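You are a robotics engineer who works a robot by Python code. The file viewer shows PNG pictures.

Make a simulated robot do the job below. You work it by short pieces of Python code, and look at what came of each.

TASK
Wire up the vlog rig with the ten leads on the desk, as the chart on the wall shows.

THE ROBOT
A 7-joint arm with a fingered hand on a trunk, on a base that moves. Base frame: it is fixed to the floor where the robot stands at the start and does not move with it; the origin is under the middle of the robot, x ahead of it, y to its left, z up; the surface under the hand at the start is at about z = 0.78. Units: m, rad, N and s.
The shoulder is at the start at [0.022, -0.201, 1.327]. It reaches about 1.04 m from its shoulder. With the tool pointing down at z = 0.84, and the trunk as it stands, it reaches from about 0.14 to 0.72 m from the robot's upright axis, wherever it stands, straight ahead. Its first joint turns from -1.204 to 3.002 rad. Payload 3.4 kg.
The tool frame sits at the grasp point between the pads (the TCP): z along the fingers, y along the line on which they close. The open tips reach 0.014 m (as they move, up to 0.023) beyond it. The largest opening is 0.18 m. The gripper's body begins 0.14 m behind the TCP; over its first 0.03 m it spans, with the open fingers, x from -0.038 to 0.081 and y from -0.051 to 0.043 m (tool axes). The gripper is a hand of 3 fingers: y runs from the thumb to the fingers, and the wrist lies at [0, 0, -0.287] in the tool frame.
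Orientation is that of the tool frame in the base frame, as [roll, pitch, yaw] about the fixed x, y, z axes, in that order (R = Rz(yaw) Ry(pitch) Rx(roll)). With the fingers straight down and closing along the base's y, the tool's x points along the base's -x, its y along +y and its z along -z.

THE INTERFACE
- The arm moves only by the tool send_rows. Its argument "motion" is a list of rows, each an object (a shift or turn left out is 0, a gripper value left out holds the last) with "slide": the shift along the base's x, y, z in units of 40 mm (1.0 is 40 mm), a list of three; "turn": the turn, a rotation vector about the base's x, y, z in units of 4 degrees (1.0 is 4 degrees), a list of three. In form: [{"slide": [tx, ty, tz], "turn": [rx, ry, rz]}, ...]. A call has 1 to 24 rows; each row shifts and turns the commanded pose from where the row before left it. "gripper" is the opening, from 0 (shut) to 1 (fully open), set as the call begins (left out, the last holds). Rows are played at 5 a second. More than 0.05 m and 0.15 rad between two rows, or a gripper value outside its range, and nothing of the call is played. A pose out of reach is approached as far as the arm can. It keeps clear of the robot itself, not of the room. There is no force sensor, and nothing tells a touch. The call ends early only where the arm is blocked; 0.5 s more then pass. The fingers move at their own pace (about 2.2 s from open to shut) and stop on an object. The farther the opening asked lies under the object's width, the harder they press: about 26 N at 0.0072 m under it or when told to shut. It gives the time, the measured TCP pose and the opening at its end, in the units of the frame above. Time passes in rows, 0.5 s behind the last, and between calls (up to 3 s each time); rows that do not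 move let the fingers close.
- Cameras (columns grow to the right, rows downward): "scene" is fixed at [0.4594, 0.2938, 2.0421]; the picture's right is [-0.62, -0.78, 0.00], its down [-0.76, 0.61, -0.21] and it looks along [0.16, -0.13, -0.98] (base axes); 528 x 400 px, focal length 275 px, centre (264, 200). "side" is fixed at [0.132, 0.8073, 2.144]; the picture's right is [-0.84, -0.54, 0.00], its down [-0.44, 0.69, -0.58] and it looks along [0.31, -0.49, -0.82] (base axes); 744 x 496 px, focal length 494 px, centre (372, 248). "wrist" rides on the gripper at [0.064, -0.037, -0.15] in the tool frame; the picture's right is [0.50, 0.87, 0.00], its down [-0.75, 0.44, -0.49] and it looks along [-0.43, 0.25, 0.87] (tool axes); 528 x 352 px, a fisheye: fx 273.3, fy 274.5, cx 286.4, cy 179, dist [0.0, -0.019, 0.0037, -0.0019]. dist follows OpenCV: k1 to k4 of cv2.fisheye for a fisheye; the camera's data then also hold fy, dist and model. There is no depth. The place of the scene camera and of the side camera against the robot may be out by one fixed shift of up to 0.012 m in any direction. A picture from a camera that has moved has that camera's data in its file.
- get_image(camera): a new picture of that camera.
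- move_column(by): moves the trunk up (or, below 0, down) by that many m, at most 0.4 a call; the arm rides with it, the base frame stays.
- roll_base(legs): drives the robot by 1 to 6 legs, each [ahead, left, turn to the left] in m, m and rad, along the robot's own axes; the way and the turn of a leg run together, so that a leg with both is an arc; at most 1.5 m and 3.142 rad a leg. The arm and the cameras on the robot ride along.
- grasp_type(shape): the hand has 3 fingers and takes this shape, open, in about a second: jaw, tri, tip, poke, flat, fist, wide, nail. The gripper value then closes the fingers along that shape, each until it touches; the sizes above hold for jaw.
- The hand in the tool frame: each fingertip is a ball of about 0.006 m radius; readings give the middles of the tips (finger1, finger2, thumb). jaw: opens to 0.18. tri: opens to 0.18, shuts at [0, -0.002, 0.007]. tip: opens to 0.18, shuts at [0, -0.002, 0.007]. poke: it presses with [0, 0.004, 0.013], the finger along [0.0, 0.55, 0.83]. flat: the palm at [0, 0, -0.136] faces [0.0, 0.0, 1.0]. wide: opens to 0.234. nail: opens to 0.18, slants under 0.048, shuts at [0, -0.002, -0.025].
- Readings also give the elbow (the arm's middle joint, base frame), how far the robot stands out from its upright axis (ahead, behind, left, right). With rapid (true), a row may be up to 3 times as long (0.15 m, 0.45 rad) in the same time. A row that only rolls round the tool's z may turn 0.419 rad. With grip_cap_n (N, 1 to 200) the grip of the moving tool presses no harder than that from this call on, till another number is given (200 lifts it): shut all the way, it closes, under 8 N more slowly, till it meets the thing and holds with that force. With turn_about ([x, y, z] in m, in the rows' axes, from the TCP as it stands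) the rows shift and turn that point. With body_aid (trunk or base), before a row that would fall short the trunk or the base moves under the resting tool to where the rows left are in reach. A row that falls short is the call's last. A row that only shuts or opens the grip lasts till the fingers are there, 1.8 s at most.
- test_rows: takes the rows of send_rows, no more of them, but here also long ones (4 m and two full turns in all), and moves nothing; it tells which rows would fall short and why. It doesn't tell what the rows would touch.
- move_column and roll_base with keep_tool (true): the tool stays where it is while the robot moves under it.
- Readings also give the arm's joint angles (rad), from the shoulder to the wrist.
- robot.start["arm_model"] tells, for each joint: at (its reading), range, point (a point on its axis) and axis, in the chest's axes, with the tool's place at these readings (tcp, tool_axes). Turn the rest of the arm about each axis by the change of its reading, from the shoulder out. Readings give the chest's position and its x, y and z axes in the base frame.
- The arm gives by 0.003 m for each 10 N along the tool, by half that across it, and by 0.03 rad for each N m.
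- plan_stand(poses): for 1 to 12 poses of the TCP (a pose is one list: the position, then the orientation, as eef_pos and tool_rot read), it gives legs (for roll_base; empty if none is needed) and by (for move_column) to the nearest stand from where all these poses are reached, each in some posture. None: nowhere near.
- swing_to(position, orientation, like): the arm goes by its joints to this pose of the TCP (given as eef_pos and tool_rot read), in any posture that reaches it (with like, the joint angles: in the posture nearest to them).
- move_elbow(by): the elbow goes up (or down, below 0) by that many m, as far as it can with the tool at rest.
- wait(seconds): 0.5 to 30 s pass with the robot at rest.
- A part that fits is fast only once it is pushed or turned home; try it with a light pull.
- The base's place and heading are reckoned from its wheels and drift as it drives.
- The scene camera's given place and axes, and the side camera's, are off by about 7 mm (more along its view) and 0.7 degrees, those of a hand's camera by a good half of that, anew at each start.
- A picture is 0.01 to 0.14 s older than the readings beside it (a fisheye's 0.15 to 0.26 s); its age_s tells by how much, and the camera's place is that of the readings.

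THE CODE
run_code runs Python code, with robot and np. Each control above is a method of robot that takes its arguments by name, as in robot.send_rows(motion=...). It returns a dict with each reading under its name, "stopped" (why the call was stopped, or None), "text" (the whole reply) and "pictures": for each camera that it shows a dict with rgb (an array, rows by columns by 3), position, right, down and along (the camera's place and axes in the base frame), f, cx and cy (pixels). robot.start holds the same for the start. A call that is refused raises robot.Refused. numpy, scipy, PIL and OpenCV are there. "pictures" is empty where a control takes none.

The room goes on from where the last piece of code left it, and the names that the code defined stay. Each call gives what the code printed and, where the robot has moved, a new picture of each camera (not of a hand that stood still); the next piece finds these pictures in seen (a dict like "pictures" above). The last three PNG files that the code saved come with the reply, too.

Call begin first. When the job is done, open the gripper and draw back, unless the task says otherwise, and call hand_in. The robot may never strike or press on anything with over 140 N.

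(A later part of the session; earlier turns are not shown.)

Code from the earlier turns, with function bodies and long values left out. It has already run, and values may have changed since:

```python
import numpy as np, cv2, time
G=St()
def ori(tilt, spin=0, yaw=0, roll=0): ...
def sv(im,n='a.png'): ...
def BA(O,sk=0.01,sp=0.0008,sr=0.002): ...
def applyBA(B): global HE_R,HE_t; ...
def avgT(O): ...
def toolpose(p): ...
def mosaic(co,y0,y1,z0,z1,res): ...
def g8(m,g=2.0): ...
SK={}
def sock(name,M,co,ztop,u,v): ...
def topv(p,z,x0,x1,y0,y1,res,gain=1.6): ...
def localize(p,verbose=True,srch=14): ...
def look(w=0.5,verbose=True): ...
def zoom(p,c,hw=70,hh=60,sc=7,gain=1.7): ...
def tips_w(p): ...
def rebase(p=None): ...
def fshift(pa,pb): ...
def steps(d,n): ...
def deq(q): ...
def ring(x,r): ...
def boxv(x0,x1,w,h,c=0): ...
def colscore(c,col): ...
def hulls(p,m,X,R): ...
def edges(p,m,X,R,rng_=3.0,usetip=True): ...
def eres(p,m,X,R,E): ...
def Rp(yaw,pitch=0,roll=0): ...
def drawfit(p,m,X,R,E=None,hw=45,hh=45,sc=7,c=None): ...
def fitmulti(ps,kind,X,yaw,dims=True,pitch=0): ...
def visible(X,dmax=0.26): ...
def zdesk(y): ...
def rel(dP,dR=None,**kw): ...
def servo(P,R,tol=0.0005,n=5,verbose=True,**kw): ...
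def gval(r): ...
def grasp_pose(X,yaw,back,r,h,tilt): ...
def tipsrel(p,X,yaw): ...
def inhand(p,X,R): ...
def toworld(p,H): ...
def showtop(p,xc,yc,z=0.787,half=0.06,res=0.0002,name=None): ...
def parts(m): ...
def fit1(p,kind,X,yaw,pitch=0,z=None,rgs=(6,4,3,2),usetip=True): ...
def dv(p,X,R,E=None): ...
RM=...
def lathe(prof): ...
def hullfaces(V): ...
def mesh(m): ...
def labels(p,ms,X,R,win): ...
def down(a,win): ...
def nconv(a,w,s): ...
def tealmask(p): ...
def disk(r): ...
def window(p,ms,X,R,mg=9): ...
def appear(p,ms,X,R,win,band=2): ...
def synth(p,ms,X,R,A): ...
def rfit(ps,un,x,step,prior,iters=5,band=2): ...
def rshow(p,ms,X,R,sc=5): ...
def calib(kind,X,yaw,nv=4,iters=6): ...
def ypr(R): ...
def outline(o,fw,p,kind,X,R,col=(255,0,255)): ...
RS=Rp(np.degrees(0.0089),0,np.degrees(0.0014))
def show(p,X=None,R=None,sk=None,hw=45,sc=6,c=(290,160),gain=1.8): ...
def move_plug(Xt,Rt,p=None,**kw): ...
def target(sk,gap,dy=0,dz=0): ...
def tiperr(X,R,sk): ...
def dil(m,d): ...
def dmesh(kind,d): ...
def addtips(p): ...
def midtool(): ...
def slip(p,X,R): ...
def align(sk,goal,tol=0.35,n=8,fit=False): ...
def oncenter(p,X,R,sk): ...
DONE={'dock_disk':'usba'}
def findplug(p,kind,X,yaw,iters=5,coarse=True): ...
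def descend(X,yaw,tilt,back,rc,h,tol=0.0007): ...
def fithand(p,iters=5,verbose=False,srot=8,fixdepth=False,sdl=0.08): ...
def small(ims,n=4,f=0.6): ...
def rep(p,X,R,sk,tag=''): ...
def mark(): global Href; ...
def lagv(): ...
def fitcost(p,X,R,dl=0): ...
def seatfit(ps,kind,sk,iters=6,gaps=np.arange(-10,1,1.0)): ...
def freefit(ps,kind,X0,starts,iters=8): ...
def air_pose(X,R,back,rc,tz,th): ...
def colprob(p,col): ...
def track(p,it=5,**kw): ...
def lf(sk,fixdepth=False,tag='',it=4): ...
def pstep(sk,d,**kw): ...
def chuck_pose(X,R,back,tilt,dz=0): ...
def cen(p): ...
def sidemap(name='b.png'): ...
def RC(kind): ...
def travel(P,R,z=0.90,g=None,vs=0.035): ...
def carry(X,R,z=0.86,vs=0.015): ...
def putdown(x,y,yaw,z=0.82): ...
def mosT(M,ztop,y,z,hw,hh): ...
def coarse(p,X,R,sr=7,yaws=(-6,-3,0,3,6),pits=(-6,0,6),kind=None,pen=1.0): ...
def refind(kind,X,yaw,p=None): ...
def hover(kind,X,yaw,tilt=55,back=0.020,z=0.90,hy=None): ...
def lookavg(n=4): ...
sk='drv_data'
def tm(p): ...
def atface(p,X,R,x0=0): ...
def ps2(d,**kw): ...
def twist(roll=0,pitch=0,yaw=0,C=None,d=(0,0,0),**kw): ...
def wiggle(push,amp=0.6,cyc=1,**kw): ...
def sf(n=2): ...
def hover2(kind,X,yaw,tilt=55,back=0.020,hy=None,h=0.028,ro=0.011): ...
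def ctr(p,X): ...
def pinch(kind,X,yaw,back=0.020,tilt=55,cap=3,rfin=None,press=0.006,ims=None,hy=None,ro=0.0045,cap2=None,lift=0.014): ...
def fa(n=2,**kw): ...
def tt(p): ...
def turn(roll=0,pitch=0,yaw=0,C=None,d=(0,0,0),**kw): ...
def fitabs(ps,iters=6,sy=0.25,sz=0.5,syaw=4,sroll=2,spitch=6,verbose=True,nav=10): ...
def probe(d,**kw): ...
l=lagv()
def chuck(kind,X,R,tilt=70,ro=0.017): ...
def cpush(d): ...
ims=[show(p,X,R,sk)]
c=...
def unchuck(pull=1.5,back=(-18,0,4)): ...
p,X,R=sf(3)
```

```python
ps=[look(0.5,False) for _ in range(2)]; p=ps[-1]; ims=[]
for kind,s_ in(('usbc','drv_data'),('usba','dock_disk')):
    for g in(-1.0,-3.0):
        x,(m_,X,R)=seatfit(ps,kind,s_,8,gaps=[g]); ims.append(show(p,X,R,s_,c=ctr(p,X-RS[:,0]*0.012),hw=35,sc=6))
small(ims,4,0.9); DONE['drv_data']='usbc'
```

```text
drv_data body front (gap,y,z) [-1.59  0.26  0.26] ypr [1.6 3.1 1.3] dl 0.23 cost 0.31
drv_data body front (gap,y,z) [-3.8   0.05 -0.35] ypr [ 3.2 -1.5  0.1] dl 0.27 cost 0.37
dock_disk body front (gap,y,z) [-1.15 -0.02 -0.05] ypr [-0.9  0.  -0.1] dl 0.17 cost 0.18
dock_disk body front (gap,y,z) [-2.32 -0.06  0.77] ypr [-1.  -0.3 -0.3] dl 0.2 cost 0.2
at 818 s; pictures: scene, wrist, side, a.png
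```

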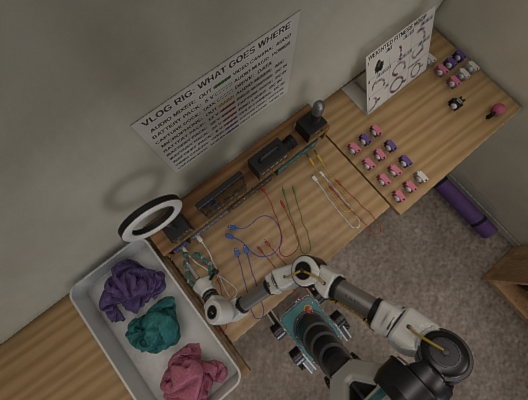

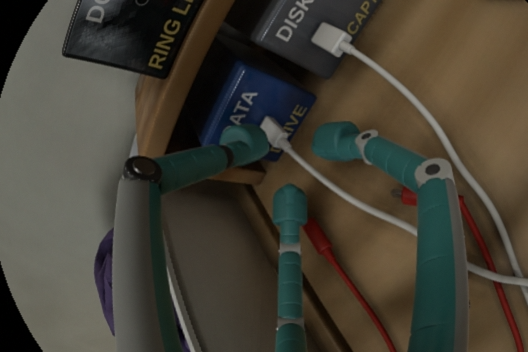

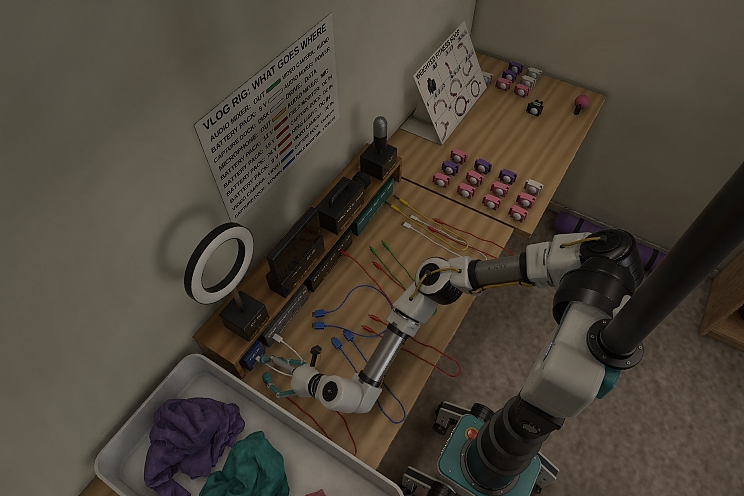

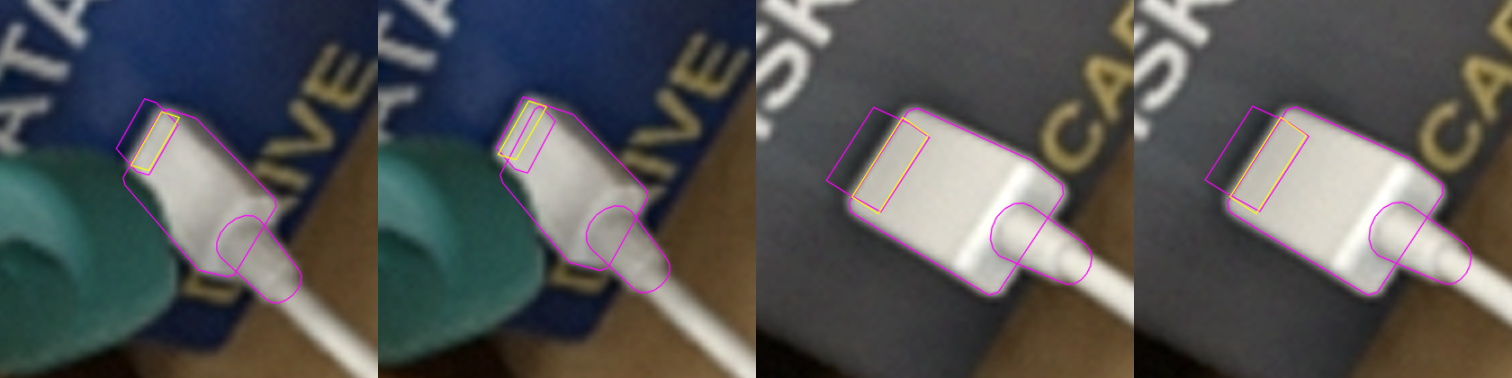

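```python
sk='dock_disk'; G.kind='usba'
X=SK[sk]-RS[:,0]*0.0012
rel([-0.005,0,0.03],vs=0.015); p=look(0.5,False)
P,Rt=chuck_pose(X,RS,0.026+0.0075,70,0.0)
rel(P+[-0.008,0,0.03]-p['Pt'],Rt@p['Rt'].T,vs=0.02,vr=0.05,gripper=gval(0.019)); p=look(0.5,False)
p=chuck('usba',X,RS,ro=0.018); ims=[show(p,X,RS,sk)]
def chuckpush(lim=-8.0,n=9,cy=0.6,cz=-0.4,step=2):
    for i in range(n):
        c=cen(G.p); p=cpush([step,np.clip(cy-c[1],-1.2,1.2)*0.7,np.clip(cz-c[2],-1.2,1.2)*0.7])
        if lagv()[0]<lim: break
    return p
p=chuckpush(-9)
ims.append(show(p,X,RS,sk)); small(ims,4,0.8)
```

```text
chuck cen [-35.    1.3  -0.4] w 0.0003
[ 2.  -0.5  0. ] cen [-34.    2.6  -0.6] lag [-1.   1.6 -0. ] w 0.0004
[ 2.  -0.8  0.2] cen [-33.8   2.1  -0.9] lag [-2.8  1.9 -0.5] w 0.0005
[ 2.  -0.8  0.3] cen [-33.8   2.2  -0.8] lag [-4.2  2.9 -0.2] w 0.0009
[ 2.  -0.8  0.3] cen [-33.6   0.8  -0.7] lag [-5.5  2.9 -0.1] w 0.0012
[ 2.  -0.1  0.2] cen [-33.4   0.3  -0.5] lag [-7.3  2.5 -0.1] w 0.0013
[2.  0.2 0.1] cen [-32.7   0.2  -1.8] lag [-8.7  2.5 -0.5] w 0.0019
[2.  0.3 0.8] cen [-32.2   0.3  -1.4] lag [-10.4   2.6  -0.7] w 0.0021
at 835 s; pictures: scene, wrist, side, a.png
```

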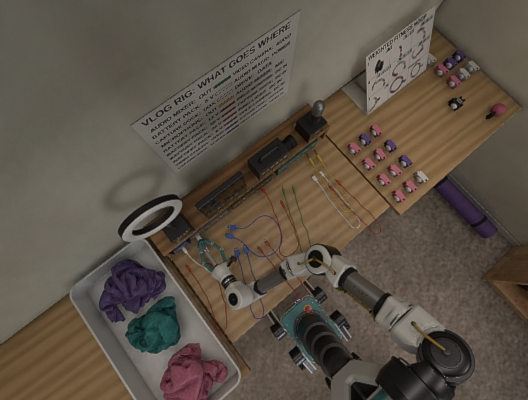

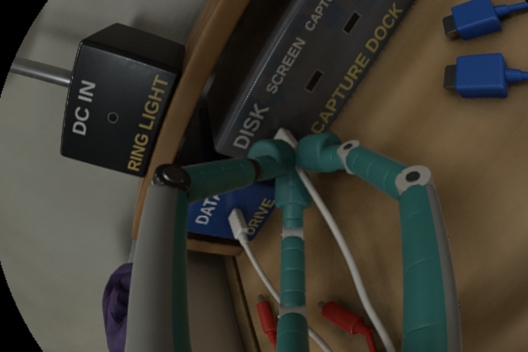

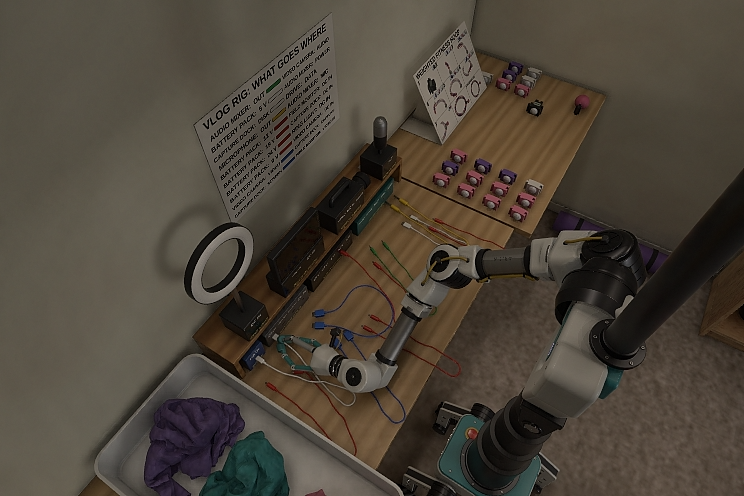

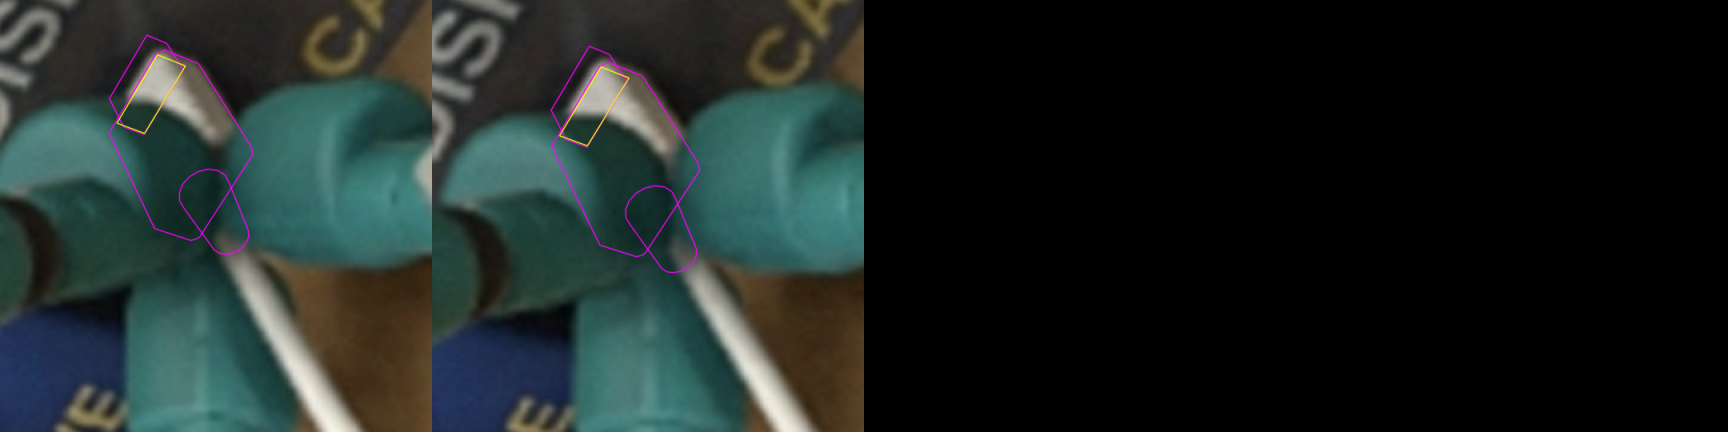

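```python
unchuck(pull=0,back=(-15,0,12))
ps=[look(0.5,False) for _ in range(2)]; x,(m_,X,R)=seatfit(ps,'usba',sk,8,gaps=[-1.0])
rel([-0.03,0,0.05],vs=0.02); look(0.5,False)
travel([0.56,0.33,0.93],ori(35,90,0),z=0.93,g=gval(0.05)); p=look(0.5)
o=showtop(p,0.55,0.33,half=0.2,res=0.0004); sv(o)
```

```text
[-10.4   2.3  -0.7] cen [-32.7   0.6  -0.4] lag [-0.7  0.6  0.8] w 0.0016
dock_disk body front (gap,y,z) [-0.24  0.61 -0.04] ypr [ 1.7 -1.6  0.6] dl 0.22 cost 0.22
loc n 16 med 0.05 vs reading [ 0.1 -0.  -0.3  0.4  1.3  1. ] sd [0.21 0.14 0.15] vs cmd [-1.32  0.44  1.23] [-0.08 -0.02 -0.24]
at 846 s; pictures: scene, wrist, side, a.png
```

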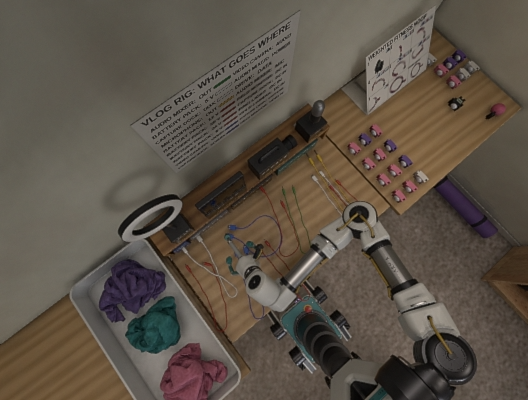

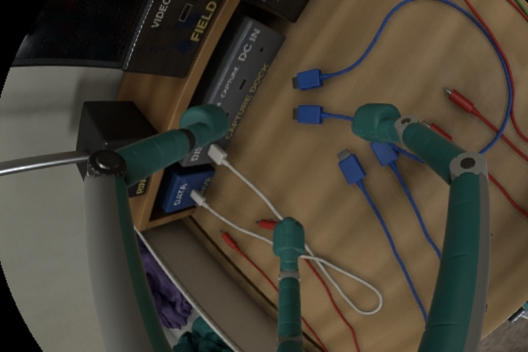

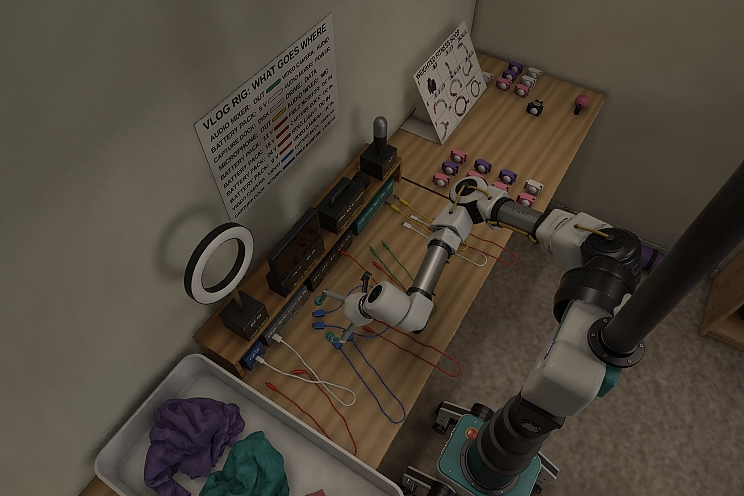

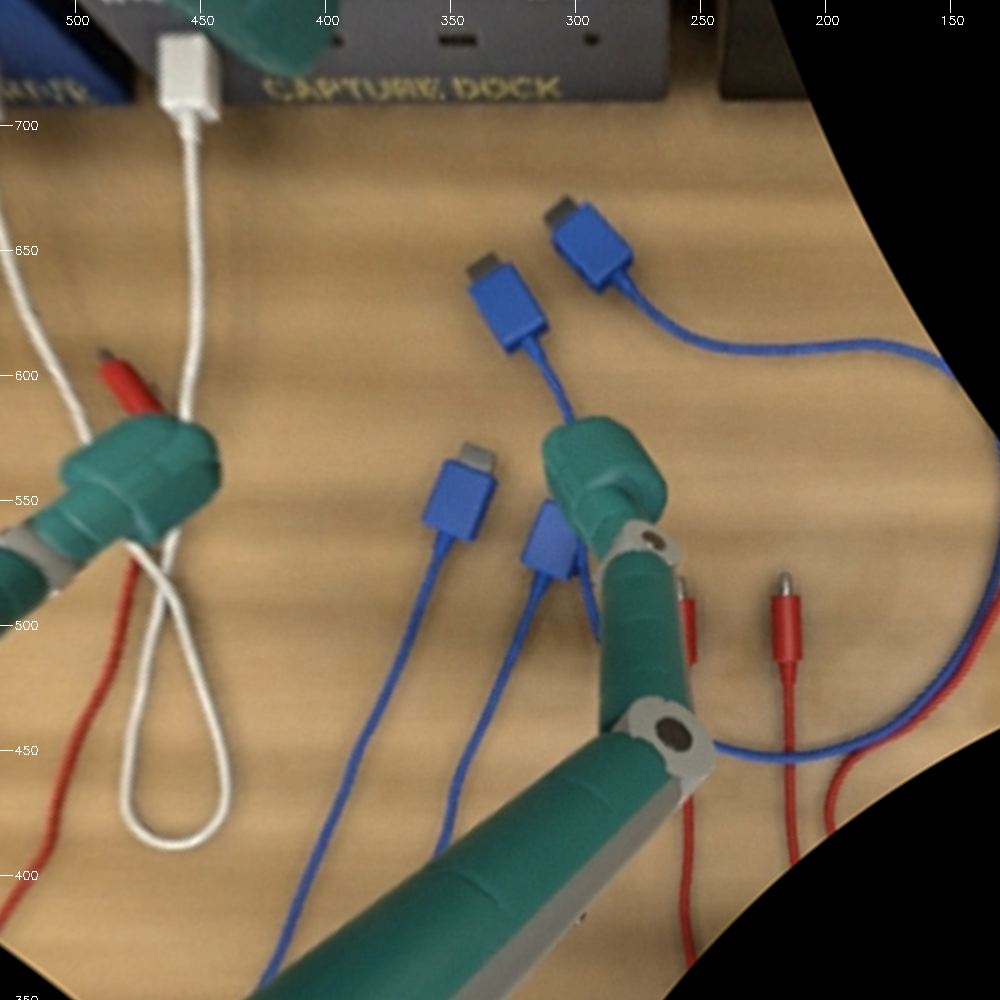

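```python
sk='dock_screen'
X,yaw=hover('hdmi',[0.562,0.341],-22,back=0.0225,z=0.88); p=G.p
small([show(p,X,Rp(yaw),c=ctr(p,X-Rp(yaw)[:,0]*0.012)),show(p,c=ctr(p,X-Rp(yaw)[:,0]*0.012))],2,0.8)
```

```text
found [562.  341.2 787.2] -22.2 cost 0.21 nlm 20
at 849 s; pictures: scene, wrist, side, a.png
```

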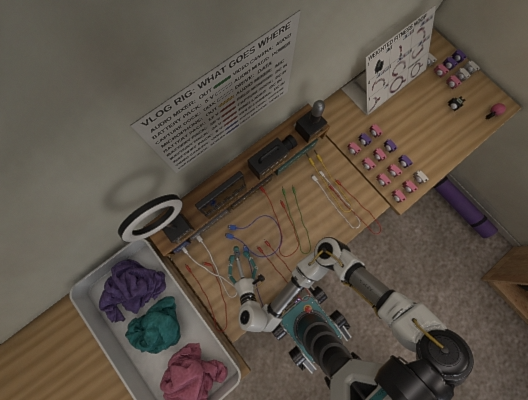

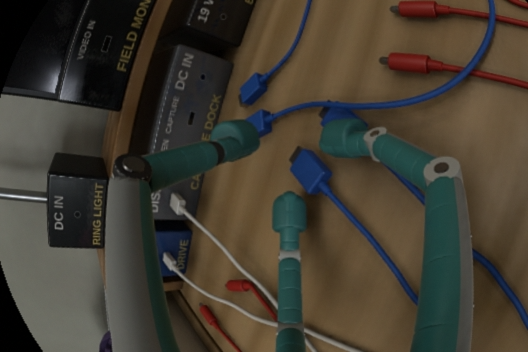

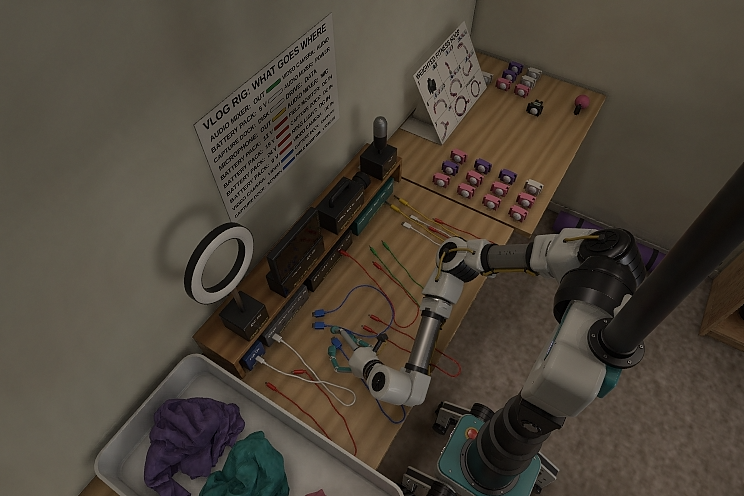

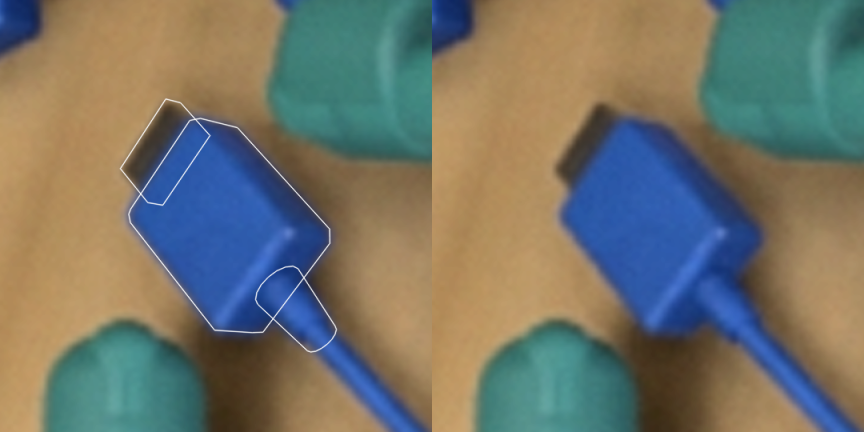

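```python
ims=[]
Xh,Rh=pinch('hdmi',X,yaw,back=0.0225,rfin=RC('hdmi')-0.0012,cap=3,ims=ims,press=0.005,lift=0.005,ro=0.004)
print(tt(G.p),G.r['width'])
rel([0,0,0],gripper=gval(RC('hdmi')-0.0032),grip_cap_n=200,hold=1); G.ft=[[],[],[]]; G.tz=0.5
p,X,R=lf(sk); print(tt(p),G.r['width']); ims.append(show(p,X,R))
p,X,R=lf(sk); print(tt(p),G.r['width'])
small(ims,4,0.7)
```

```text
down [[-22.7, -18.3, 0.1], [-22.8, 19.5, 1.7], [-4.4, 0.8, 26.9]]
shut 0.0187 [[-23.0, -14.1, -0.1], [-22.9, 14.5, 0.6], [-11.0, -0.5, 20.1]] [ 1.13 -0.16 -0.  ] 1.2 lag [-1.1 -0.5  1.3]
lifted h=8.3 tip [-140.56  256.36  -26.78] ypr [-21.   -3.2   0.2] mid [-21.7   0.3  -0. ] dl 0.09 cost 0.18 nlm 20 t 863
[[15.3, 8.4, 8.0], [-14.7, 8.1, 8.4], [0.5, -15.3, 6.5]] 0.0191
 tip [-140.61  -46.62  -28.37] ypr [-20.2  -4.4  -2.5] mid [-22.1   1.   -0.4] dl 0.06 cost 0.17 nlm 19 t 865
[[14.8, 8.8, 7.7], [-15.0, 10.4, 9.2], [-0.3, -14.9, 6.5]] 0.0167
 tip [-140.29  -47.82  -25.99] ypr [-23.1  -3.1  -1. ] mid [-22.5   0.4  -0.9] dl 0.09 cost 0.20 nlm 19 t 866
[[14.9, 6.6, 7.3], [-15.0, 7.6, 8.1], [0.0, -14.1, 7.0]] 0.0174
at 866 s; pictures: scene, wrist, side, a.png
```

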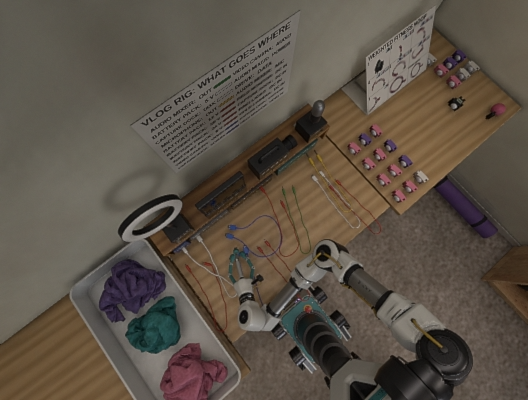

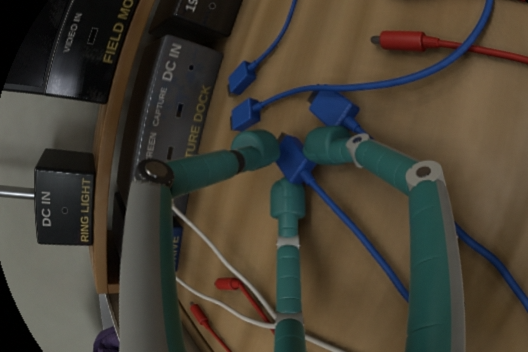

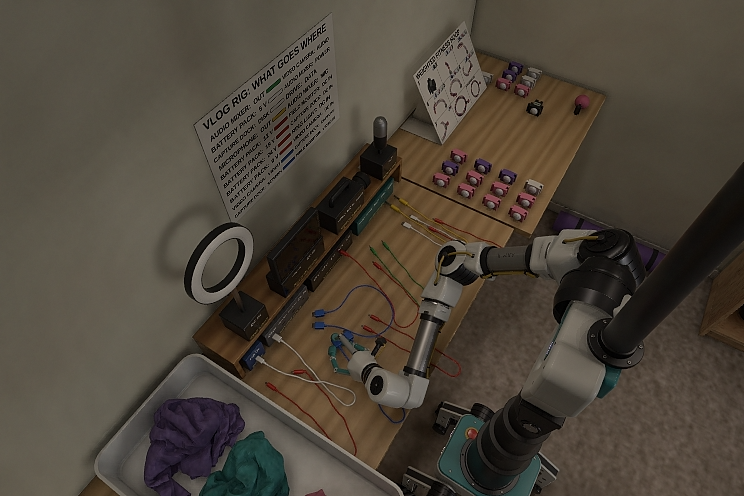

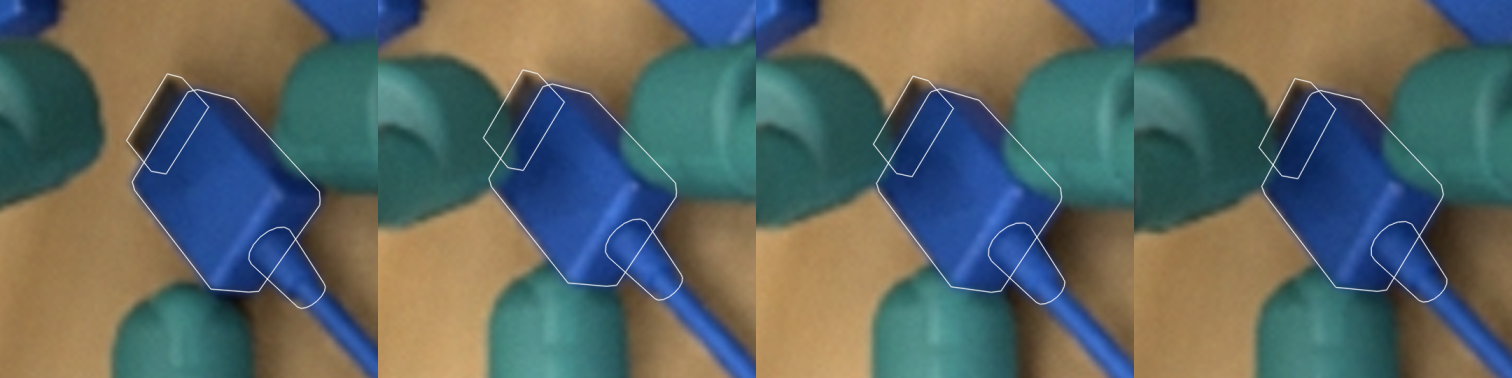

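```python
ims=[]
rel([0,0,0],grip_cap_n=3,hold=1)
for i in range(4):
    p,X,R=lf(sk); print(tt(p),G.r['width'])
ims.append(show(p,X,R)); small(ims,4,0.7)
```

```text
tip [-139.53  -46.81  -26.38] ypr [-20.3  -3.3  -1.3] mid [-22.7   0.6  -0.3] dl 0.08 cost 0.18 nlm 19 t 867
[[14.3, 6.8, 7.7], [-13.7, 8.0, 8.0], [0.0, -14.1, 7.0]] 0.0167
 tip [-139.97  -46.72  -25.96] ypr [-20.3  -3.6  -2.8] mid [-22.2   0.7  -0.7] dl 0.06 cost 0.18 nlm 19 t 868
[[14.3, 6.8, 7.7], [-14.9, 7.6, 7.8], [0.0, -14.1, 7.0]] 0.0167
 tip [-139.94  -46.89  -25.84] ypr [-20.4  -3.4  -2.1] mid [-22.3   0.8  -0.7] dl 0.06 cost 0.19 nlm 19 t 868
[[14.3, 6.8, 7.7], [-14.4, 7.8, 8.0], [-0.0, -14.1, 7.0]] 0.0164
 tip [-139.9   -47.08  -25.47] ypr [-20.7  -3.1  -1.4] mid [-22.4   0.6  -0.5] dl 0.07 cost 0.19 nlm 19 t 869
[[14.3, 6.8, 7.7], [-13.7, 7.4, 7.2], [-0.0, -14.1, 7.0]] 0.0166
at 869 s; pictures: scene, wrist, side, a.png
```

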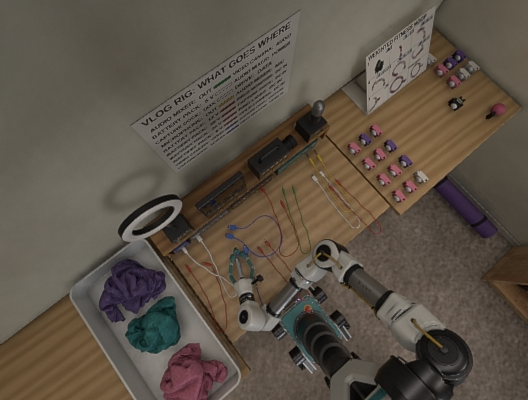

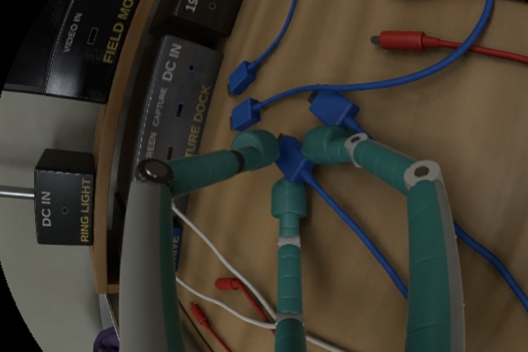

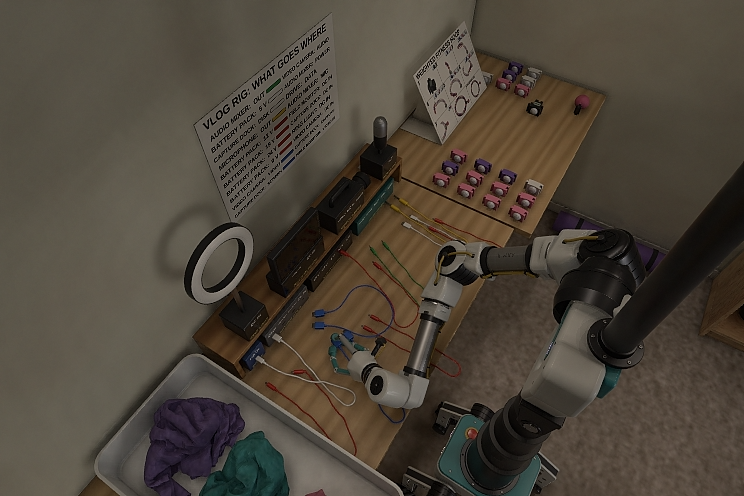

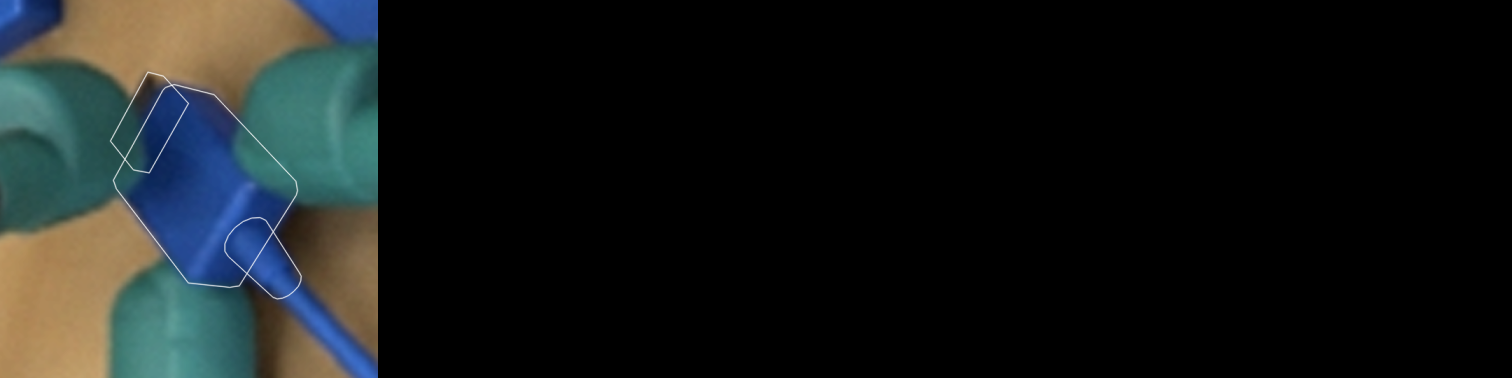

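```python
def ft(n=1,tag='',**kw):
    ps=[look(0.5,False) for _ in range(n)]; p=ps[-1]; X0,R0_=toworld(p,G.H)
    X,R=track(p,3); X,R=fitabs(ps,3,verbose=False,**kw); mid=p['Pt']+p['Rt']@((np.mean(G.ft[0][-10:],0)+np.mean(G.ft[1][-10:],0))/2)
    print(tag,'tip',np.round(tiperr(X,R,sk),2),'ypr',np.round(ypr(RS.T@R),1),'mid',np.round(R.T@(mid-X)*1e3,1),'oc',np.round(oncenter(p,X,R,sk),1),'lag',np.round(lagv(),1),'c %.2f n %d t %.0f'%(G.cost,p['nlm'],p['r']['t']))
    G.X,G.Rh=X,R; return p,X,R
def approach(ims,gap=0.0025,first=0.03):
    if first: move_plug(*target(sk,first),vs=0.015,vr=0.05); mark(); p,X,R=ft(1,'far')
    move_plug(*target(sk,0.008),vs=0.008,vr=0.05); mark(); p,X,R=ft(1,'8')
    move_plug(*target(sk,gap+0.0005),vs=0.004); p,X,R=ft(2,'3')
    for k in range(4):
        e=tiperr(X,R,sk); a=ypr(RS.T@R)
        if np.abs(e[1:]).max()<0.4 and np.abs(a).max()<1.6: break
        if np.abs(a).max()>=1.6: 
            Xt,Rt=target(sk,gap); move_plug(Xt,Rt,vs=0.004)
        else: rel(RS@np.array([0,-e[1]*0.7,-e[2]*0.7])*1e-3)
        p,X,R=ft(2,'al')
    mark(); ims.append(show(p,X,R,sk)); return p,X,R
G.tz=-0.3; G.ty=0.7; ims=[]
rel([0,0,0.03],vs=0.01); p,X,R=lf(sk)
p,X,R=approach(ims); ims.append(show(p)); small(ims,4,0.8)
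```

```text
tip [-138.7   -47.24    2.97] ypr [-21.1  -2.5   0.6] mid [-22.9   0.3   0. ] dl 0.06 cost 0.20 nlm 21 t 871
far tip [-30.78  -1.61   1.15] ypr [-0.5  0.5  0. ] mid [-22.2   0.5  -0.5] oc [-29.   -0.9  -0.4  -2.5] lag [105.6  34.1  -3.9] c 0.19 n 17 t 873
8 tip [-8.12 -0.55 -0.02] ypr [-0.8  0.5  0.1] mid [-22.3   0.6  -0.5] oc [-7.9 -0.5 -0.2 -0.3] lag [22.7  1.2 -1.3] c 0.16 n 15 t 875
3 tip [-2.74  0.27  0.62] ypr [ 0.4  0.1 -0.2] mid [-22.2   0.6  -0.6] oc [-2.3  0.5  0.2 -0.6] lag [23.   1.4 -0.9] c 0.20 n 14 t 877
al tip [-2.75  0.04 -0.9 ] ypr [ 0.2 -0.2 -0.5] mid [-22.2   0.6  -0.5] oc [-3.5 -0.3 -0.2  1.1] lag [23.1  1.4 -1.7] c 0.17 n 14 t 879
al tip [-3.57  0.35  0.31] ypr [ 0.6 -0.3 -0.4] mid [-21.9   0.7  -0.4] oc [-3.4  0.4  0.2 -0.2] lag [22.6  1.6 -0.9] c 0.19 n 14 t 880
at 880 s; pictures: scene, wrist, side, a.png
```

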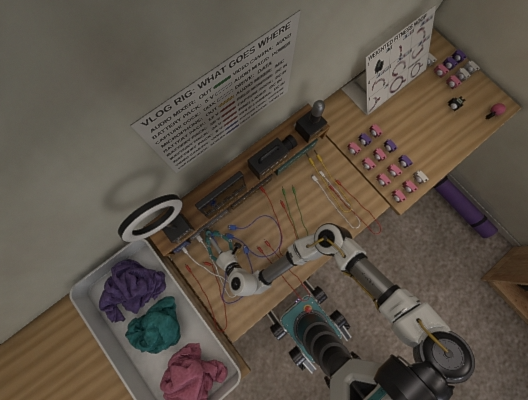

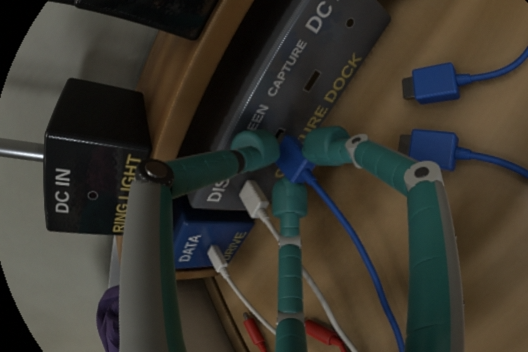

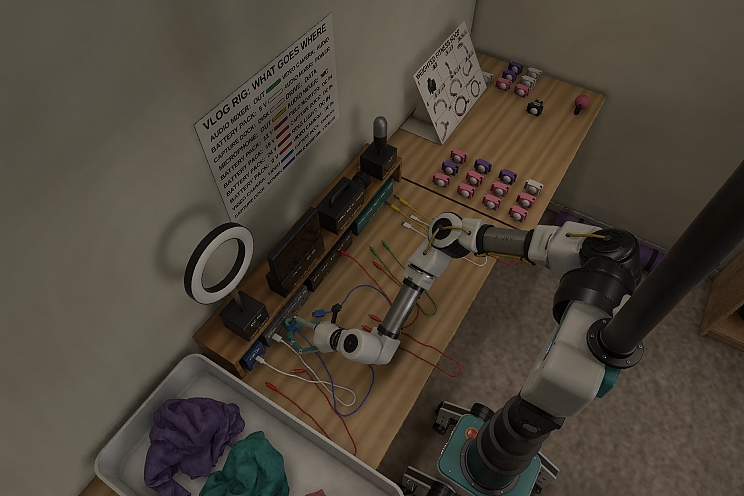

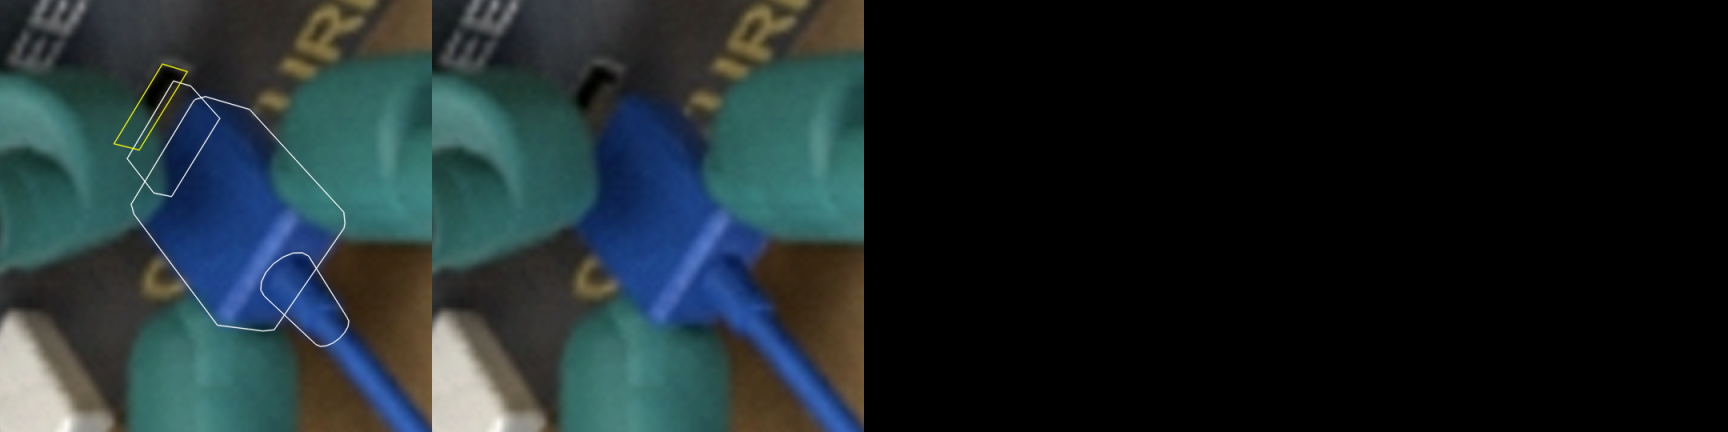

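```python
def setC():
    p=G.p; X,R=toworld(p,G.H); mid=p['Pt']+p['Rt']@midtool(); b=(R.T@(mid-X))[0]; G.back=-b; G.Ct=p['Rt'].T@(X+R[:,0]*b-p['Pt'])
def rear(p): return RS.T@(p['Pt']+p['Rt']@G.Ct-SK[sk])*1e3
def rear2(p,X,R):
    T=X+R[:,0]*RM[G.kind]['Lt']*1e-3; d=T-p['position']; d/=np.linalg.norm(d); lam=oncenter(p,X,R,sk)[3]
    return RS.T@(X-R[:,0]*G.back-d*lam*1e-3-SK[sk])*1e3
def enter(ims,n=5,lim=-1.0):
    setC(); p=G.p; X,R=toworld(p,G.H); e=tiperr(X,R,sk); d=[max(-e[0]-0.3,0.5),-e[1]*0.7,-e[2]*0.7]
    for k in range(n):
        rel(RS@np.array(d)*1e-3,vs=0.0015); p,X,R=ft(1,'in'); r=rear(p); print('      rear',np.round(r,1),np.round(rear2(p,X,R),1))
        if lagv()[0]<lim and k>0: break
        d=[1.2,-r[1]*0.6,-r[2]*0.6]
    ims.append(show(p,X,R,sk)); return p,X,R
ims=[]; p,X,R=enter(ims); ims.append(show(p)); small(ims,4,0.8)
```

```text
in tip [-1.13 -0.21  1.21] ypr [ 0.6  3.4 -1. ] mid [-22.2   0.7  -0.5] oc [ 0.   0.3  0.2 -1.6] lag [-1.  -0.3 -0.9] c 0.17 n 14 t 882
      rear [-32.   -0.5  -0.7] [-30.6   0.   -1.7]
in tip [-0.39 -0.75  1.55] ypr [0.3 2.  0.2] mid [-21.4   0.7  -0.5] oc [ 1.3  0.   0.  -2.4] lag [-0.8 -1.  -0.4] c 0.16 n 13 t 883
      rear [-30.5  -0.9   0.3] [-29.4  -0.2  -1.1]
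in tip [ 0.48 -0.11  1.26] ypr [-0.6  1.6  0.7] mid [-21.3   0.7  -0.4] oc [ 1.6  0.4  0.2 -1.6] lag [-0.9 -0.4 -0.2] c 0.14 n 14 t 884
      rear [-29.5   0.2   0.3] [-29.    0.7  -0.7]
in tip [ 0.87 -0.14  1.15] ypr [-0.7  2.1  0.4] mid [-21.3   0.7  -0.3] oc [ 1.9  0.3  0.2 -1.5] lag [-1.8 -0.3 -0.3] c 0.13 n 13 t 885
      rear [-29.1   0.2   0. ] [-28.7   0.7  -0.9]
at 885 s; pictures: scene, wrist, side, a.png
```

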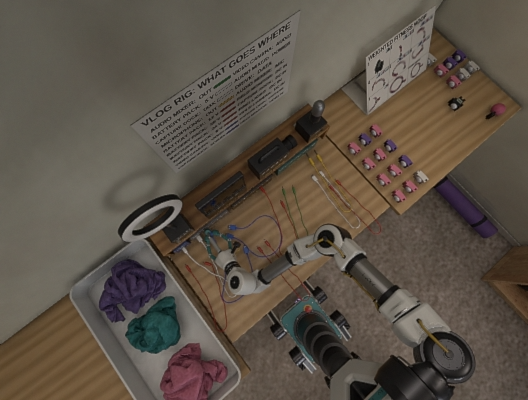

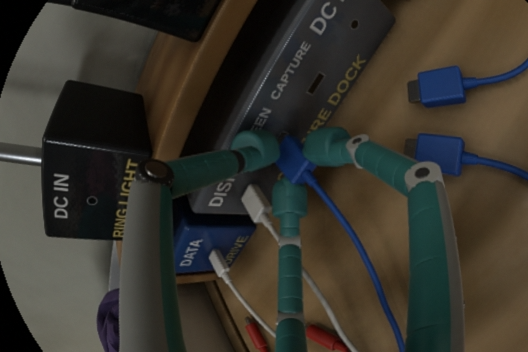

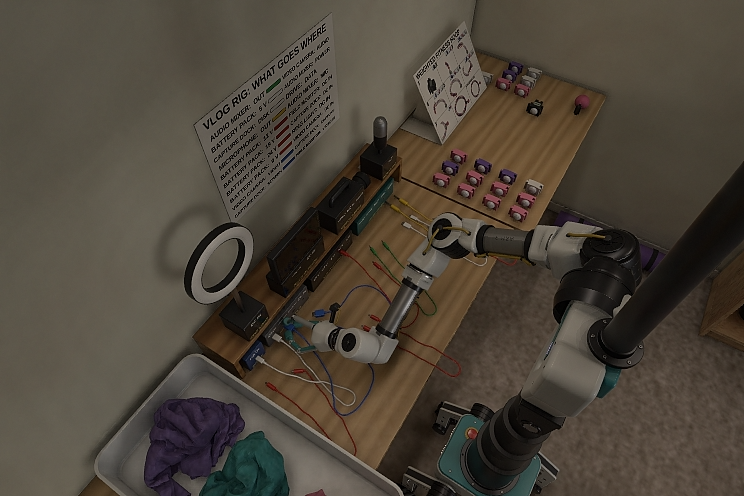

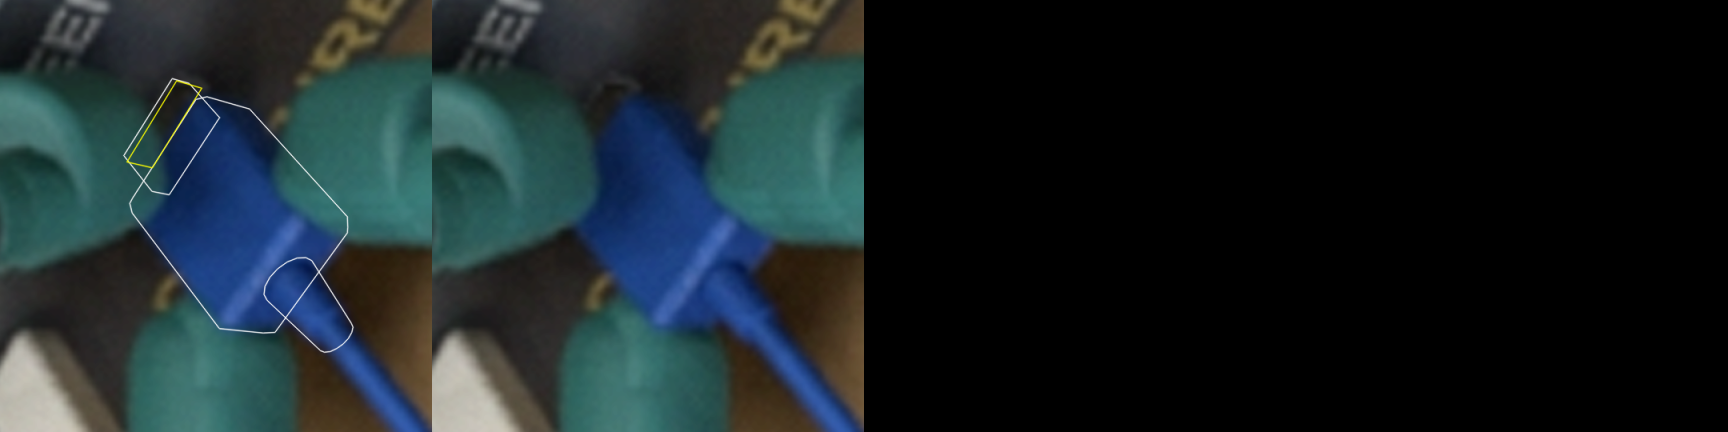

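```python
def drive(ims,home,lim=-9.5,n=10,step=2.0,cap=200,slipmin=None):
    p=G.p; X,R=G.X,G.Rh; r2=rear2(p,X,R); r=rear(p)
    G.Ct=G.Ct+p['Rt'].T@RS@np.r_[0,(r2-r)[1:]*0.8]*1e-3
    e=r2; first=True; hist=[]
    for k in range(n):
        kw=dict(grip_cap_n=cap) if first else {}
        rel(RS@np.array([step if not first else 1.0,-np.clip(e[1],-1.5,1.5)*0.8-0.25*(not first),-np.clip(e[2],-1.5,1.5)*0.8])*1e-3,vs=0.002,**kw); first=False
        p,X,R=ft(1,'dr'); r=rear(p); r2=rear2(p,X,R); e=(r+r2)/2; oc=oncenter(p,X,R,sk)[0]; l=lagv()[0]
        print('      rear',np.round(r,1),np.round(r2,1),'thumb',np.round((tips_w(p)[2]-SK[sk])@RS*1e3,1))
        if l<lim or (oc>home-0.9 and l<lim+2.5) or ((tips_w(p)[2]-SK[sk])@RS[:,0]>-0.0065): break
    ims.append(show(p,X,R,sk)); return p,X,R
ims=[]; G.tz=0.7; p,X,R=drive(ims,7.6,n=7); ims.append(show(p)); small(ims,4,0.8)
```

```text
dr tip [ 1.68 -0.22  0.68] ypr [-0.7  0.5  0. ] mid [-21.5   0.6   0.2] oc [ 2.4  0.1  0.  -1. ] lag [-2.1  0.2 -0.2] c 0.13 n 13 t 885
      rear [-28.4   0.5   0.1] [-28.3   0.5  -0.2] thumb [-16.9   1.1  18.9]
dr tip [ 2.29 -0.12  0.91] ypr [-0.   0.8 -0.3] mid [-21.4   0.6   0.3] oc [ 3.1  0.3  0.1 -1.2] lag [-3.4  0.6 -0.2] c 0.13 n 13 t 887
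      rear [-27.8   0.3   0.2] [-27.5   0.3  -0.3] thumb [-16.2   0.9  19. ]
dr tip [ 2.92 -0.21  1.09] ypr [ 0.7 -0.2 -0.8] mid [-21.    0.5   0.3] oc [ 3.9  0.3  0.1 -1.5] lag [-4.3  0.5  0.5] c 0.15 n 12 t 888
      rear [-26.7  -0.3   0.9] [-26.7  -0.1   0.2] thumb [-15.1   0.3  19.7]
dr tip [ 3.57 -0.09  1.04] ypr [1.  1.9 0.2] mid [-20.9   0.5  -0. ] oc [ 4.5  0.4  0.2 -1.3] lag [-5.5  0.4 -0.4] c 0.15 n 13 t 889
      rear [-25.9  -0.4  -0.5] [-26.1  -0.2  -0.8] thumb [-14.2   0.2  18.3]
dr tip [ 7.53 -0.27  1.35] ypr [ 0.8  1.1 -0.2] mid [-21.4   0.4  -0.1] oc [ 8.8  0.3  0.2 -1.8] lag [-4.   0.3 -0.3] c 0.15 n 12 t 891
      rear [-22.4  -0.6   0.1] [-21.9  -0.1  -0.4] thumb [-10.8   0.   18.9]
dr tip [ 7.69 -0.1   0.79] ypr [ 0.6  0.3 -0.1] mid [-21.1   0.4   0. ] oc [ 8.4  0.2  0.1 -1. ] lag [-5.5  0.5 -0.5] c 0.12 n 12 t 892
      rear [-21.9  -0.3   0.1] [-22.3  -0.1  -0. ] thumb [-10.3   0.3  18.9]
dr tip [7.79 0.13 0.25] ypr [ 0.8 -0.8  0.5] mid [-20.7   0.4   0.1] oc [ 7.9  0.2  0.1 -0.2] lag [-7.   0.8 -0.3] c 0.13 n 12 t 893
      rear [-21.4  -0.1   0.2] [-22.7  -0.2   0.5] thumb [-9.7  0.5 19. ]
at 893 s; pictures: scene, wrist, side, a.png
```

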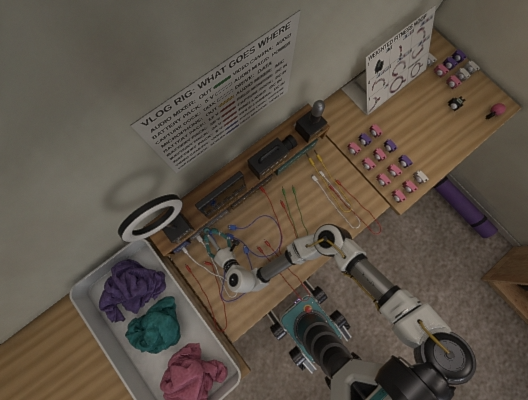

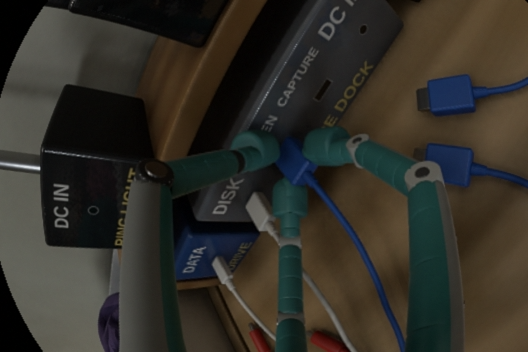

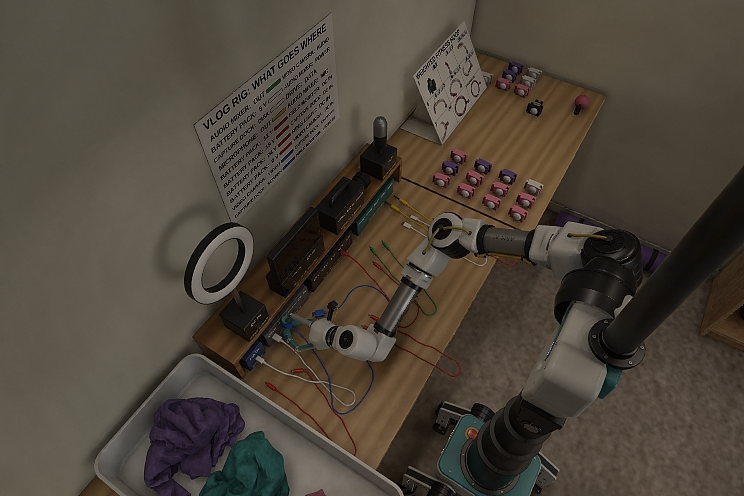

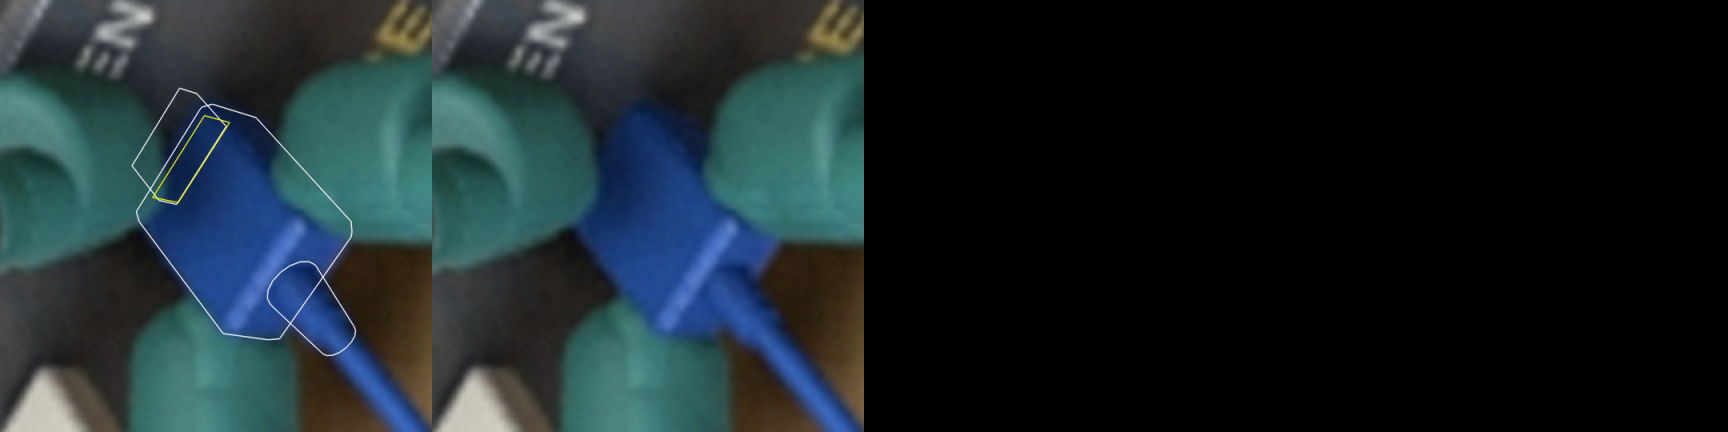

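```python
def release(ims,pull=1.5,back=(-16,0,6),gaps=(-1.0,)):
    l=lagv(); rel(RS@np.array([l[0],l[1]*0.9,l[2]*0.9])*1e-3,vs=0.003); look(0.5,False)
    if pull:
        l=lagv(); rel(RS@np.array([l[0]-pull,0,0])*1e-3); p,X,R=ft(1,'pull'); rel(RS@np.array([pull*0.6,0,0])*1e-3)
    rc=RC(G.kind); rel([0,0,0],gripper=gval(rc+0.004),grip_cap_n=200,hold=1)
    rel(RS@np.array(back)*1e-3,vs=0.006,gripper=gval(rc+0.009))
    ps=[look(0.5,False) for _ in range(2)]; p=ps[-1]
    for g in gaps: x,(m_,X,R)=seatfit(ps,G.kind,sk,8,gaps=[g])
    c=ctr(p,X-RS[:,0]*0.012); ims+=[show(p,X,R,sk,c=c),show(p,c=c)]; DONE[sk]=G.kind; return x
ims=[]; release(ims); small(ims,4,0.8)
```

```text
pull tip [ 7.89 -0.19  0.68] ypr [ 0.5 -0.5 -0.1] mid [-22.8   0.3  -0.3] oc [ 8.6  0.1  0.1 -1. ] lag [ 0.9 -0.2 -0.3] c 0.14 n 12 t 896
dock_screen body front (gap,y,z) [-2.67  0.52  0.78] ypr [-0.2 -3.5  0.9] dl 0.15 cost 0.16
at 900 s; pictures: scene, wrist, side, a.png
```

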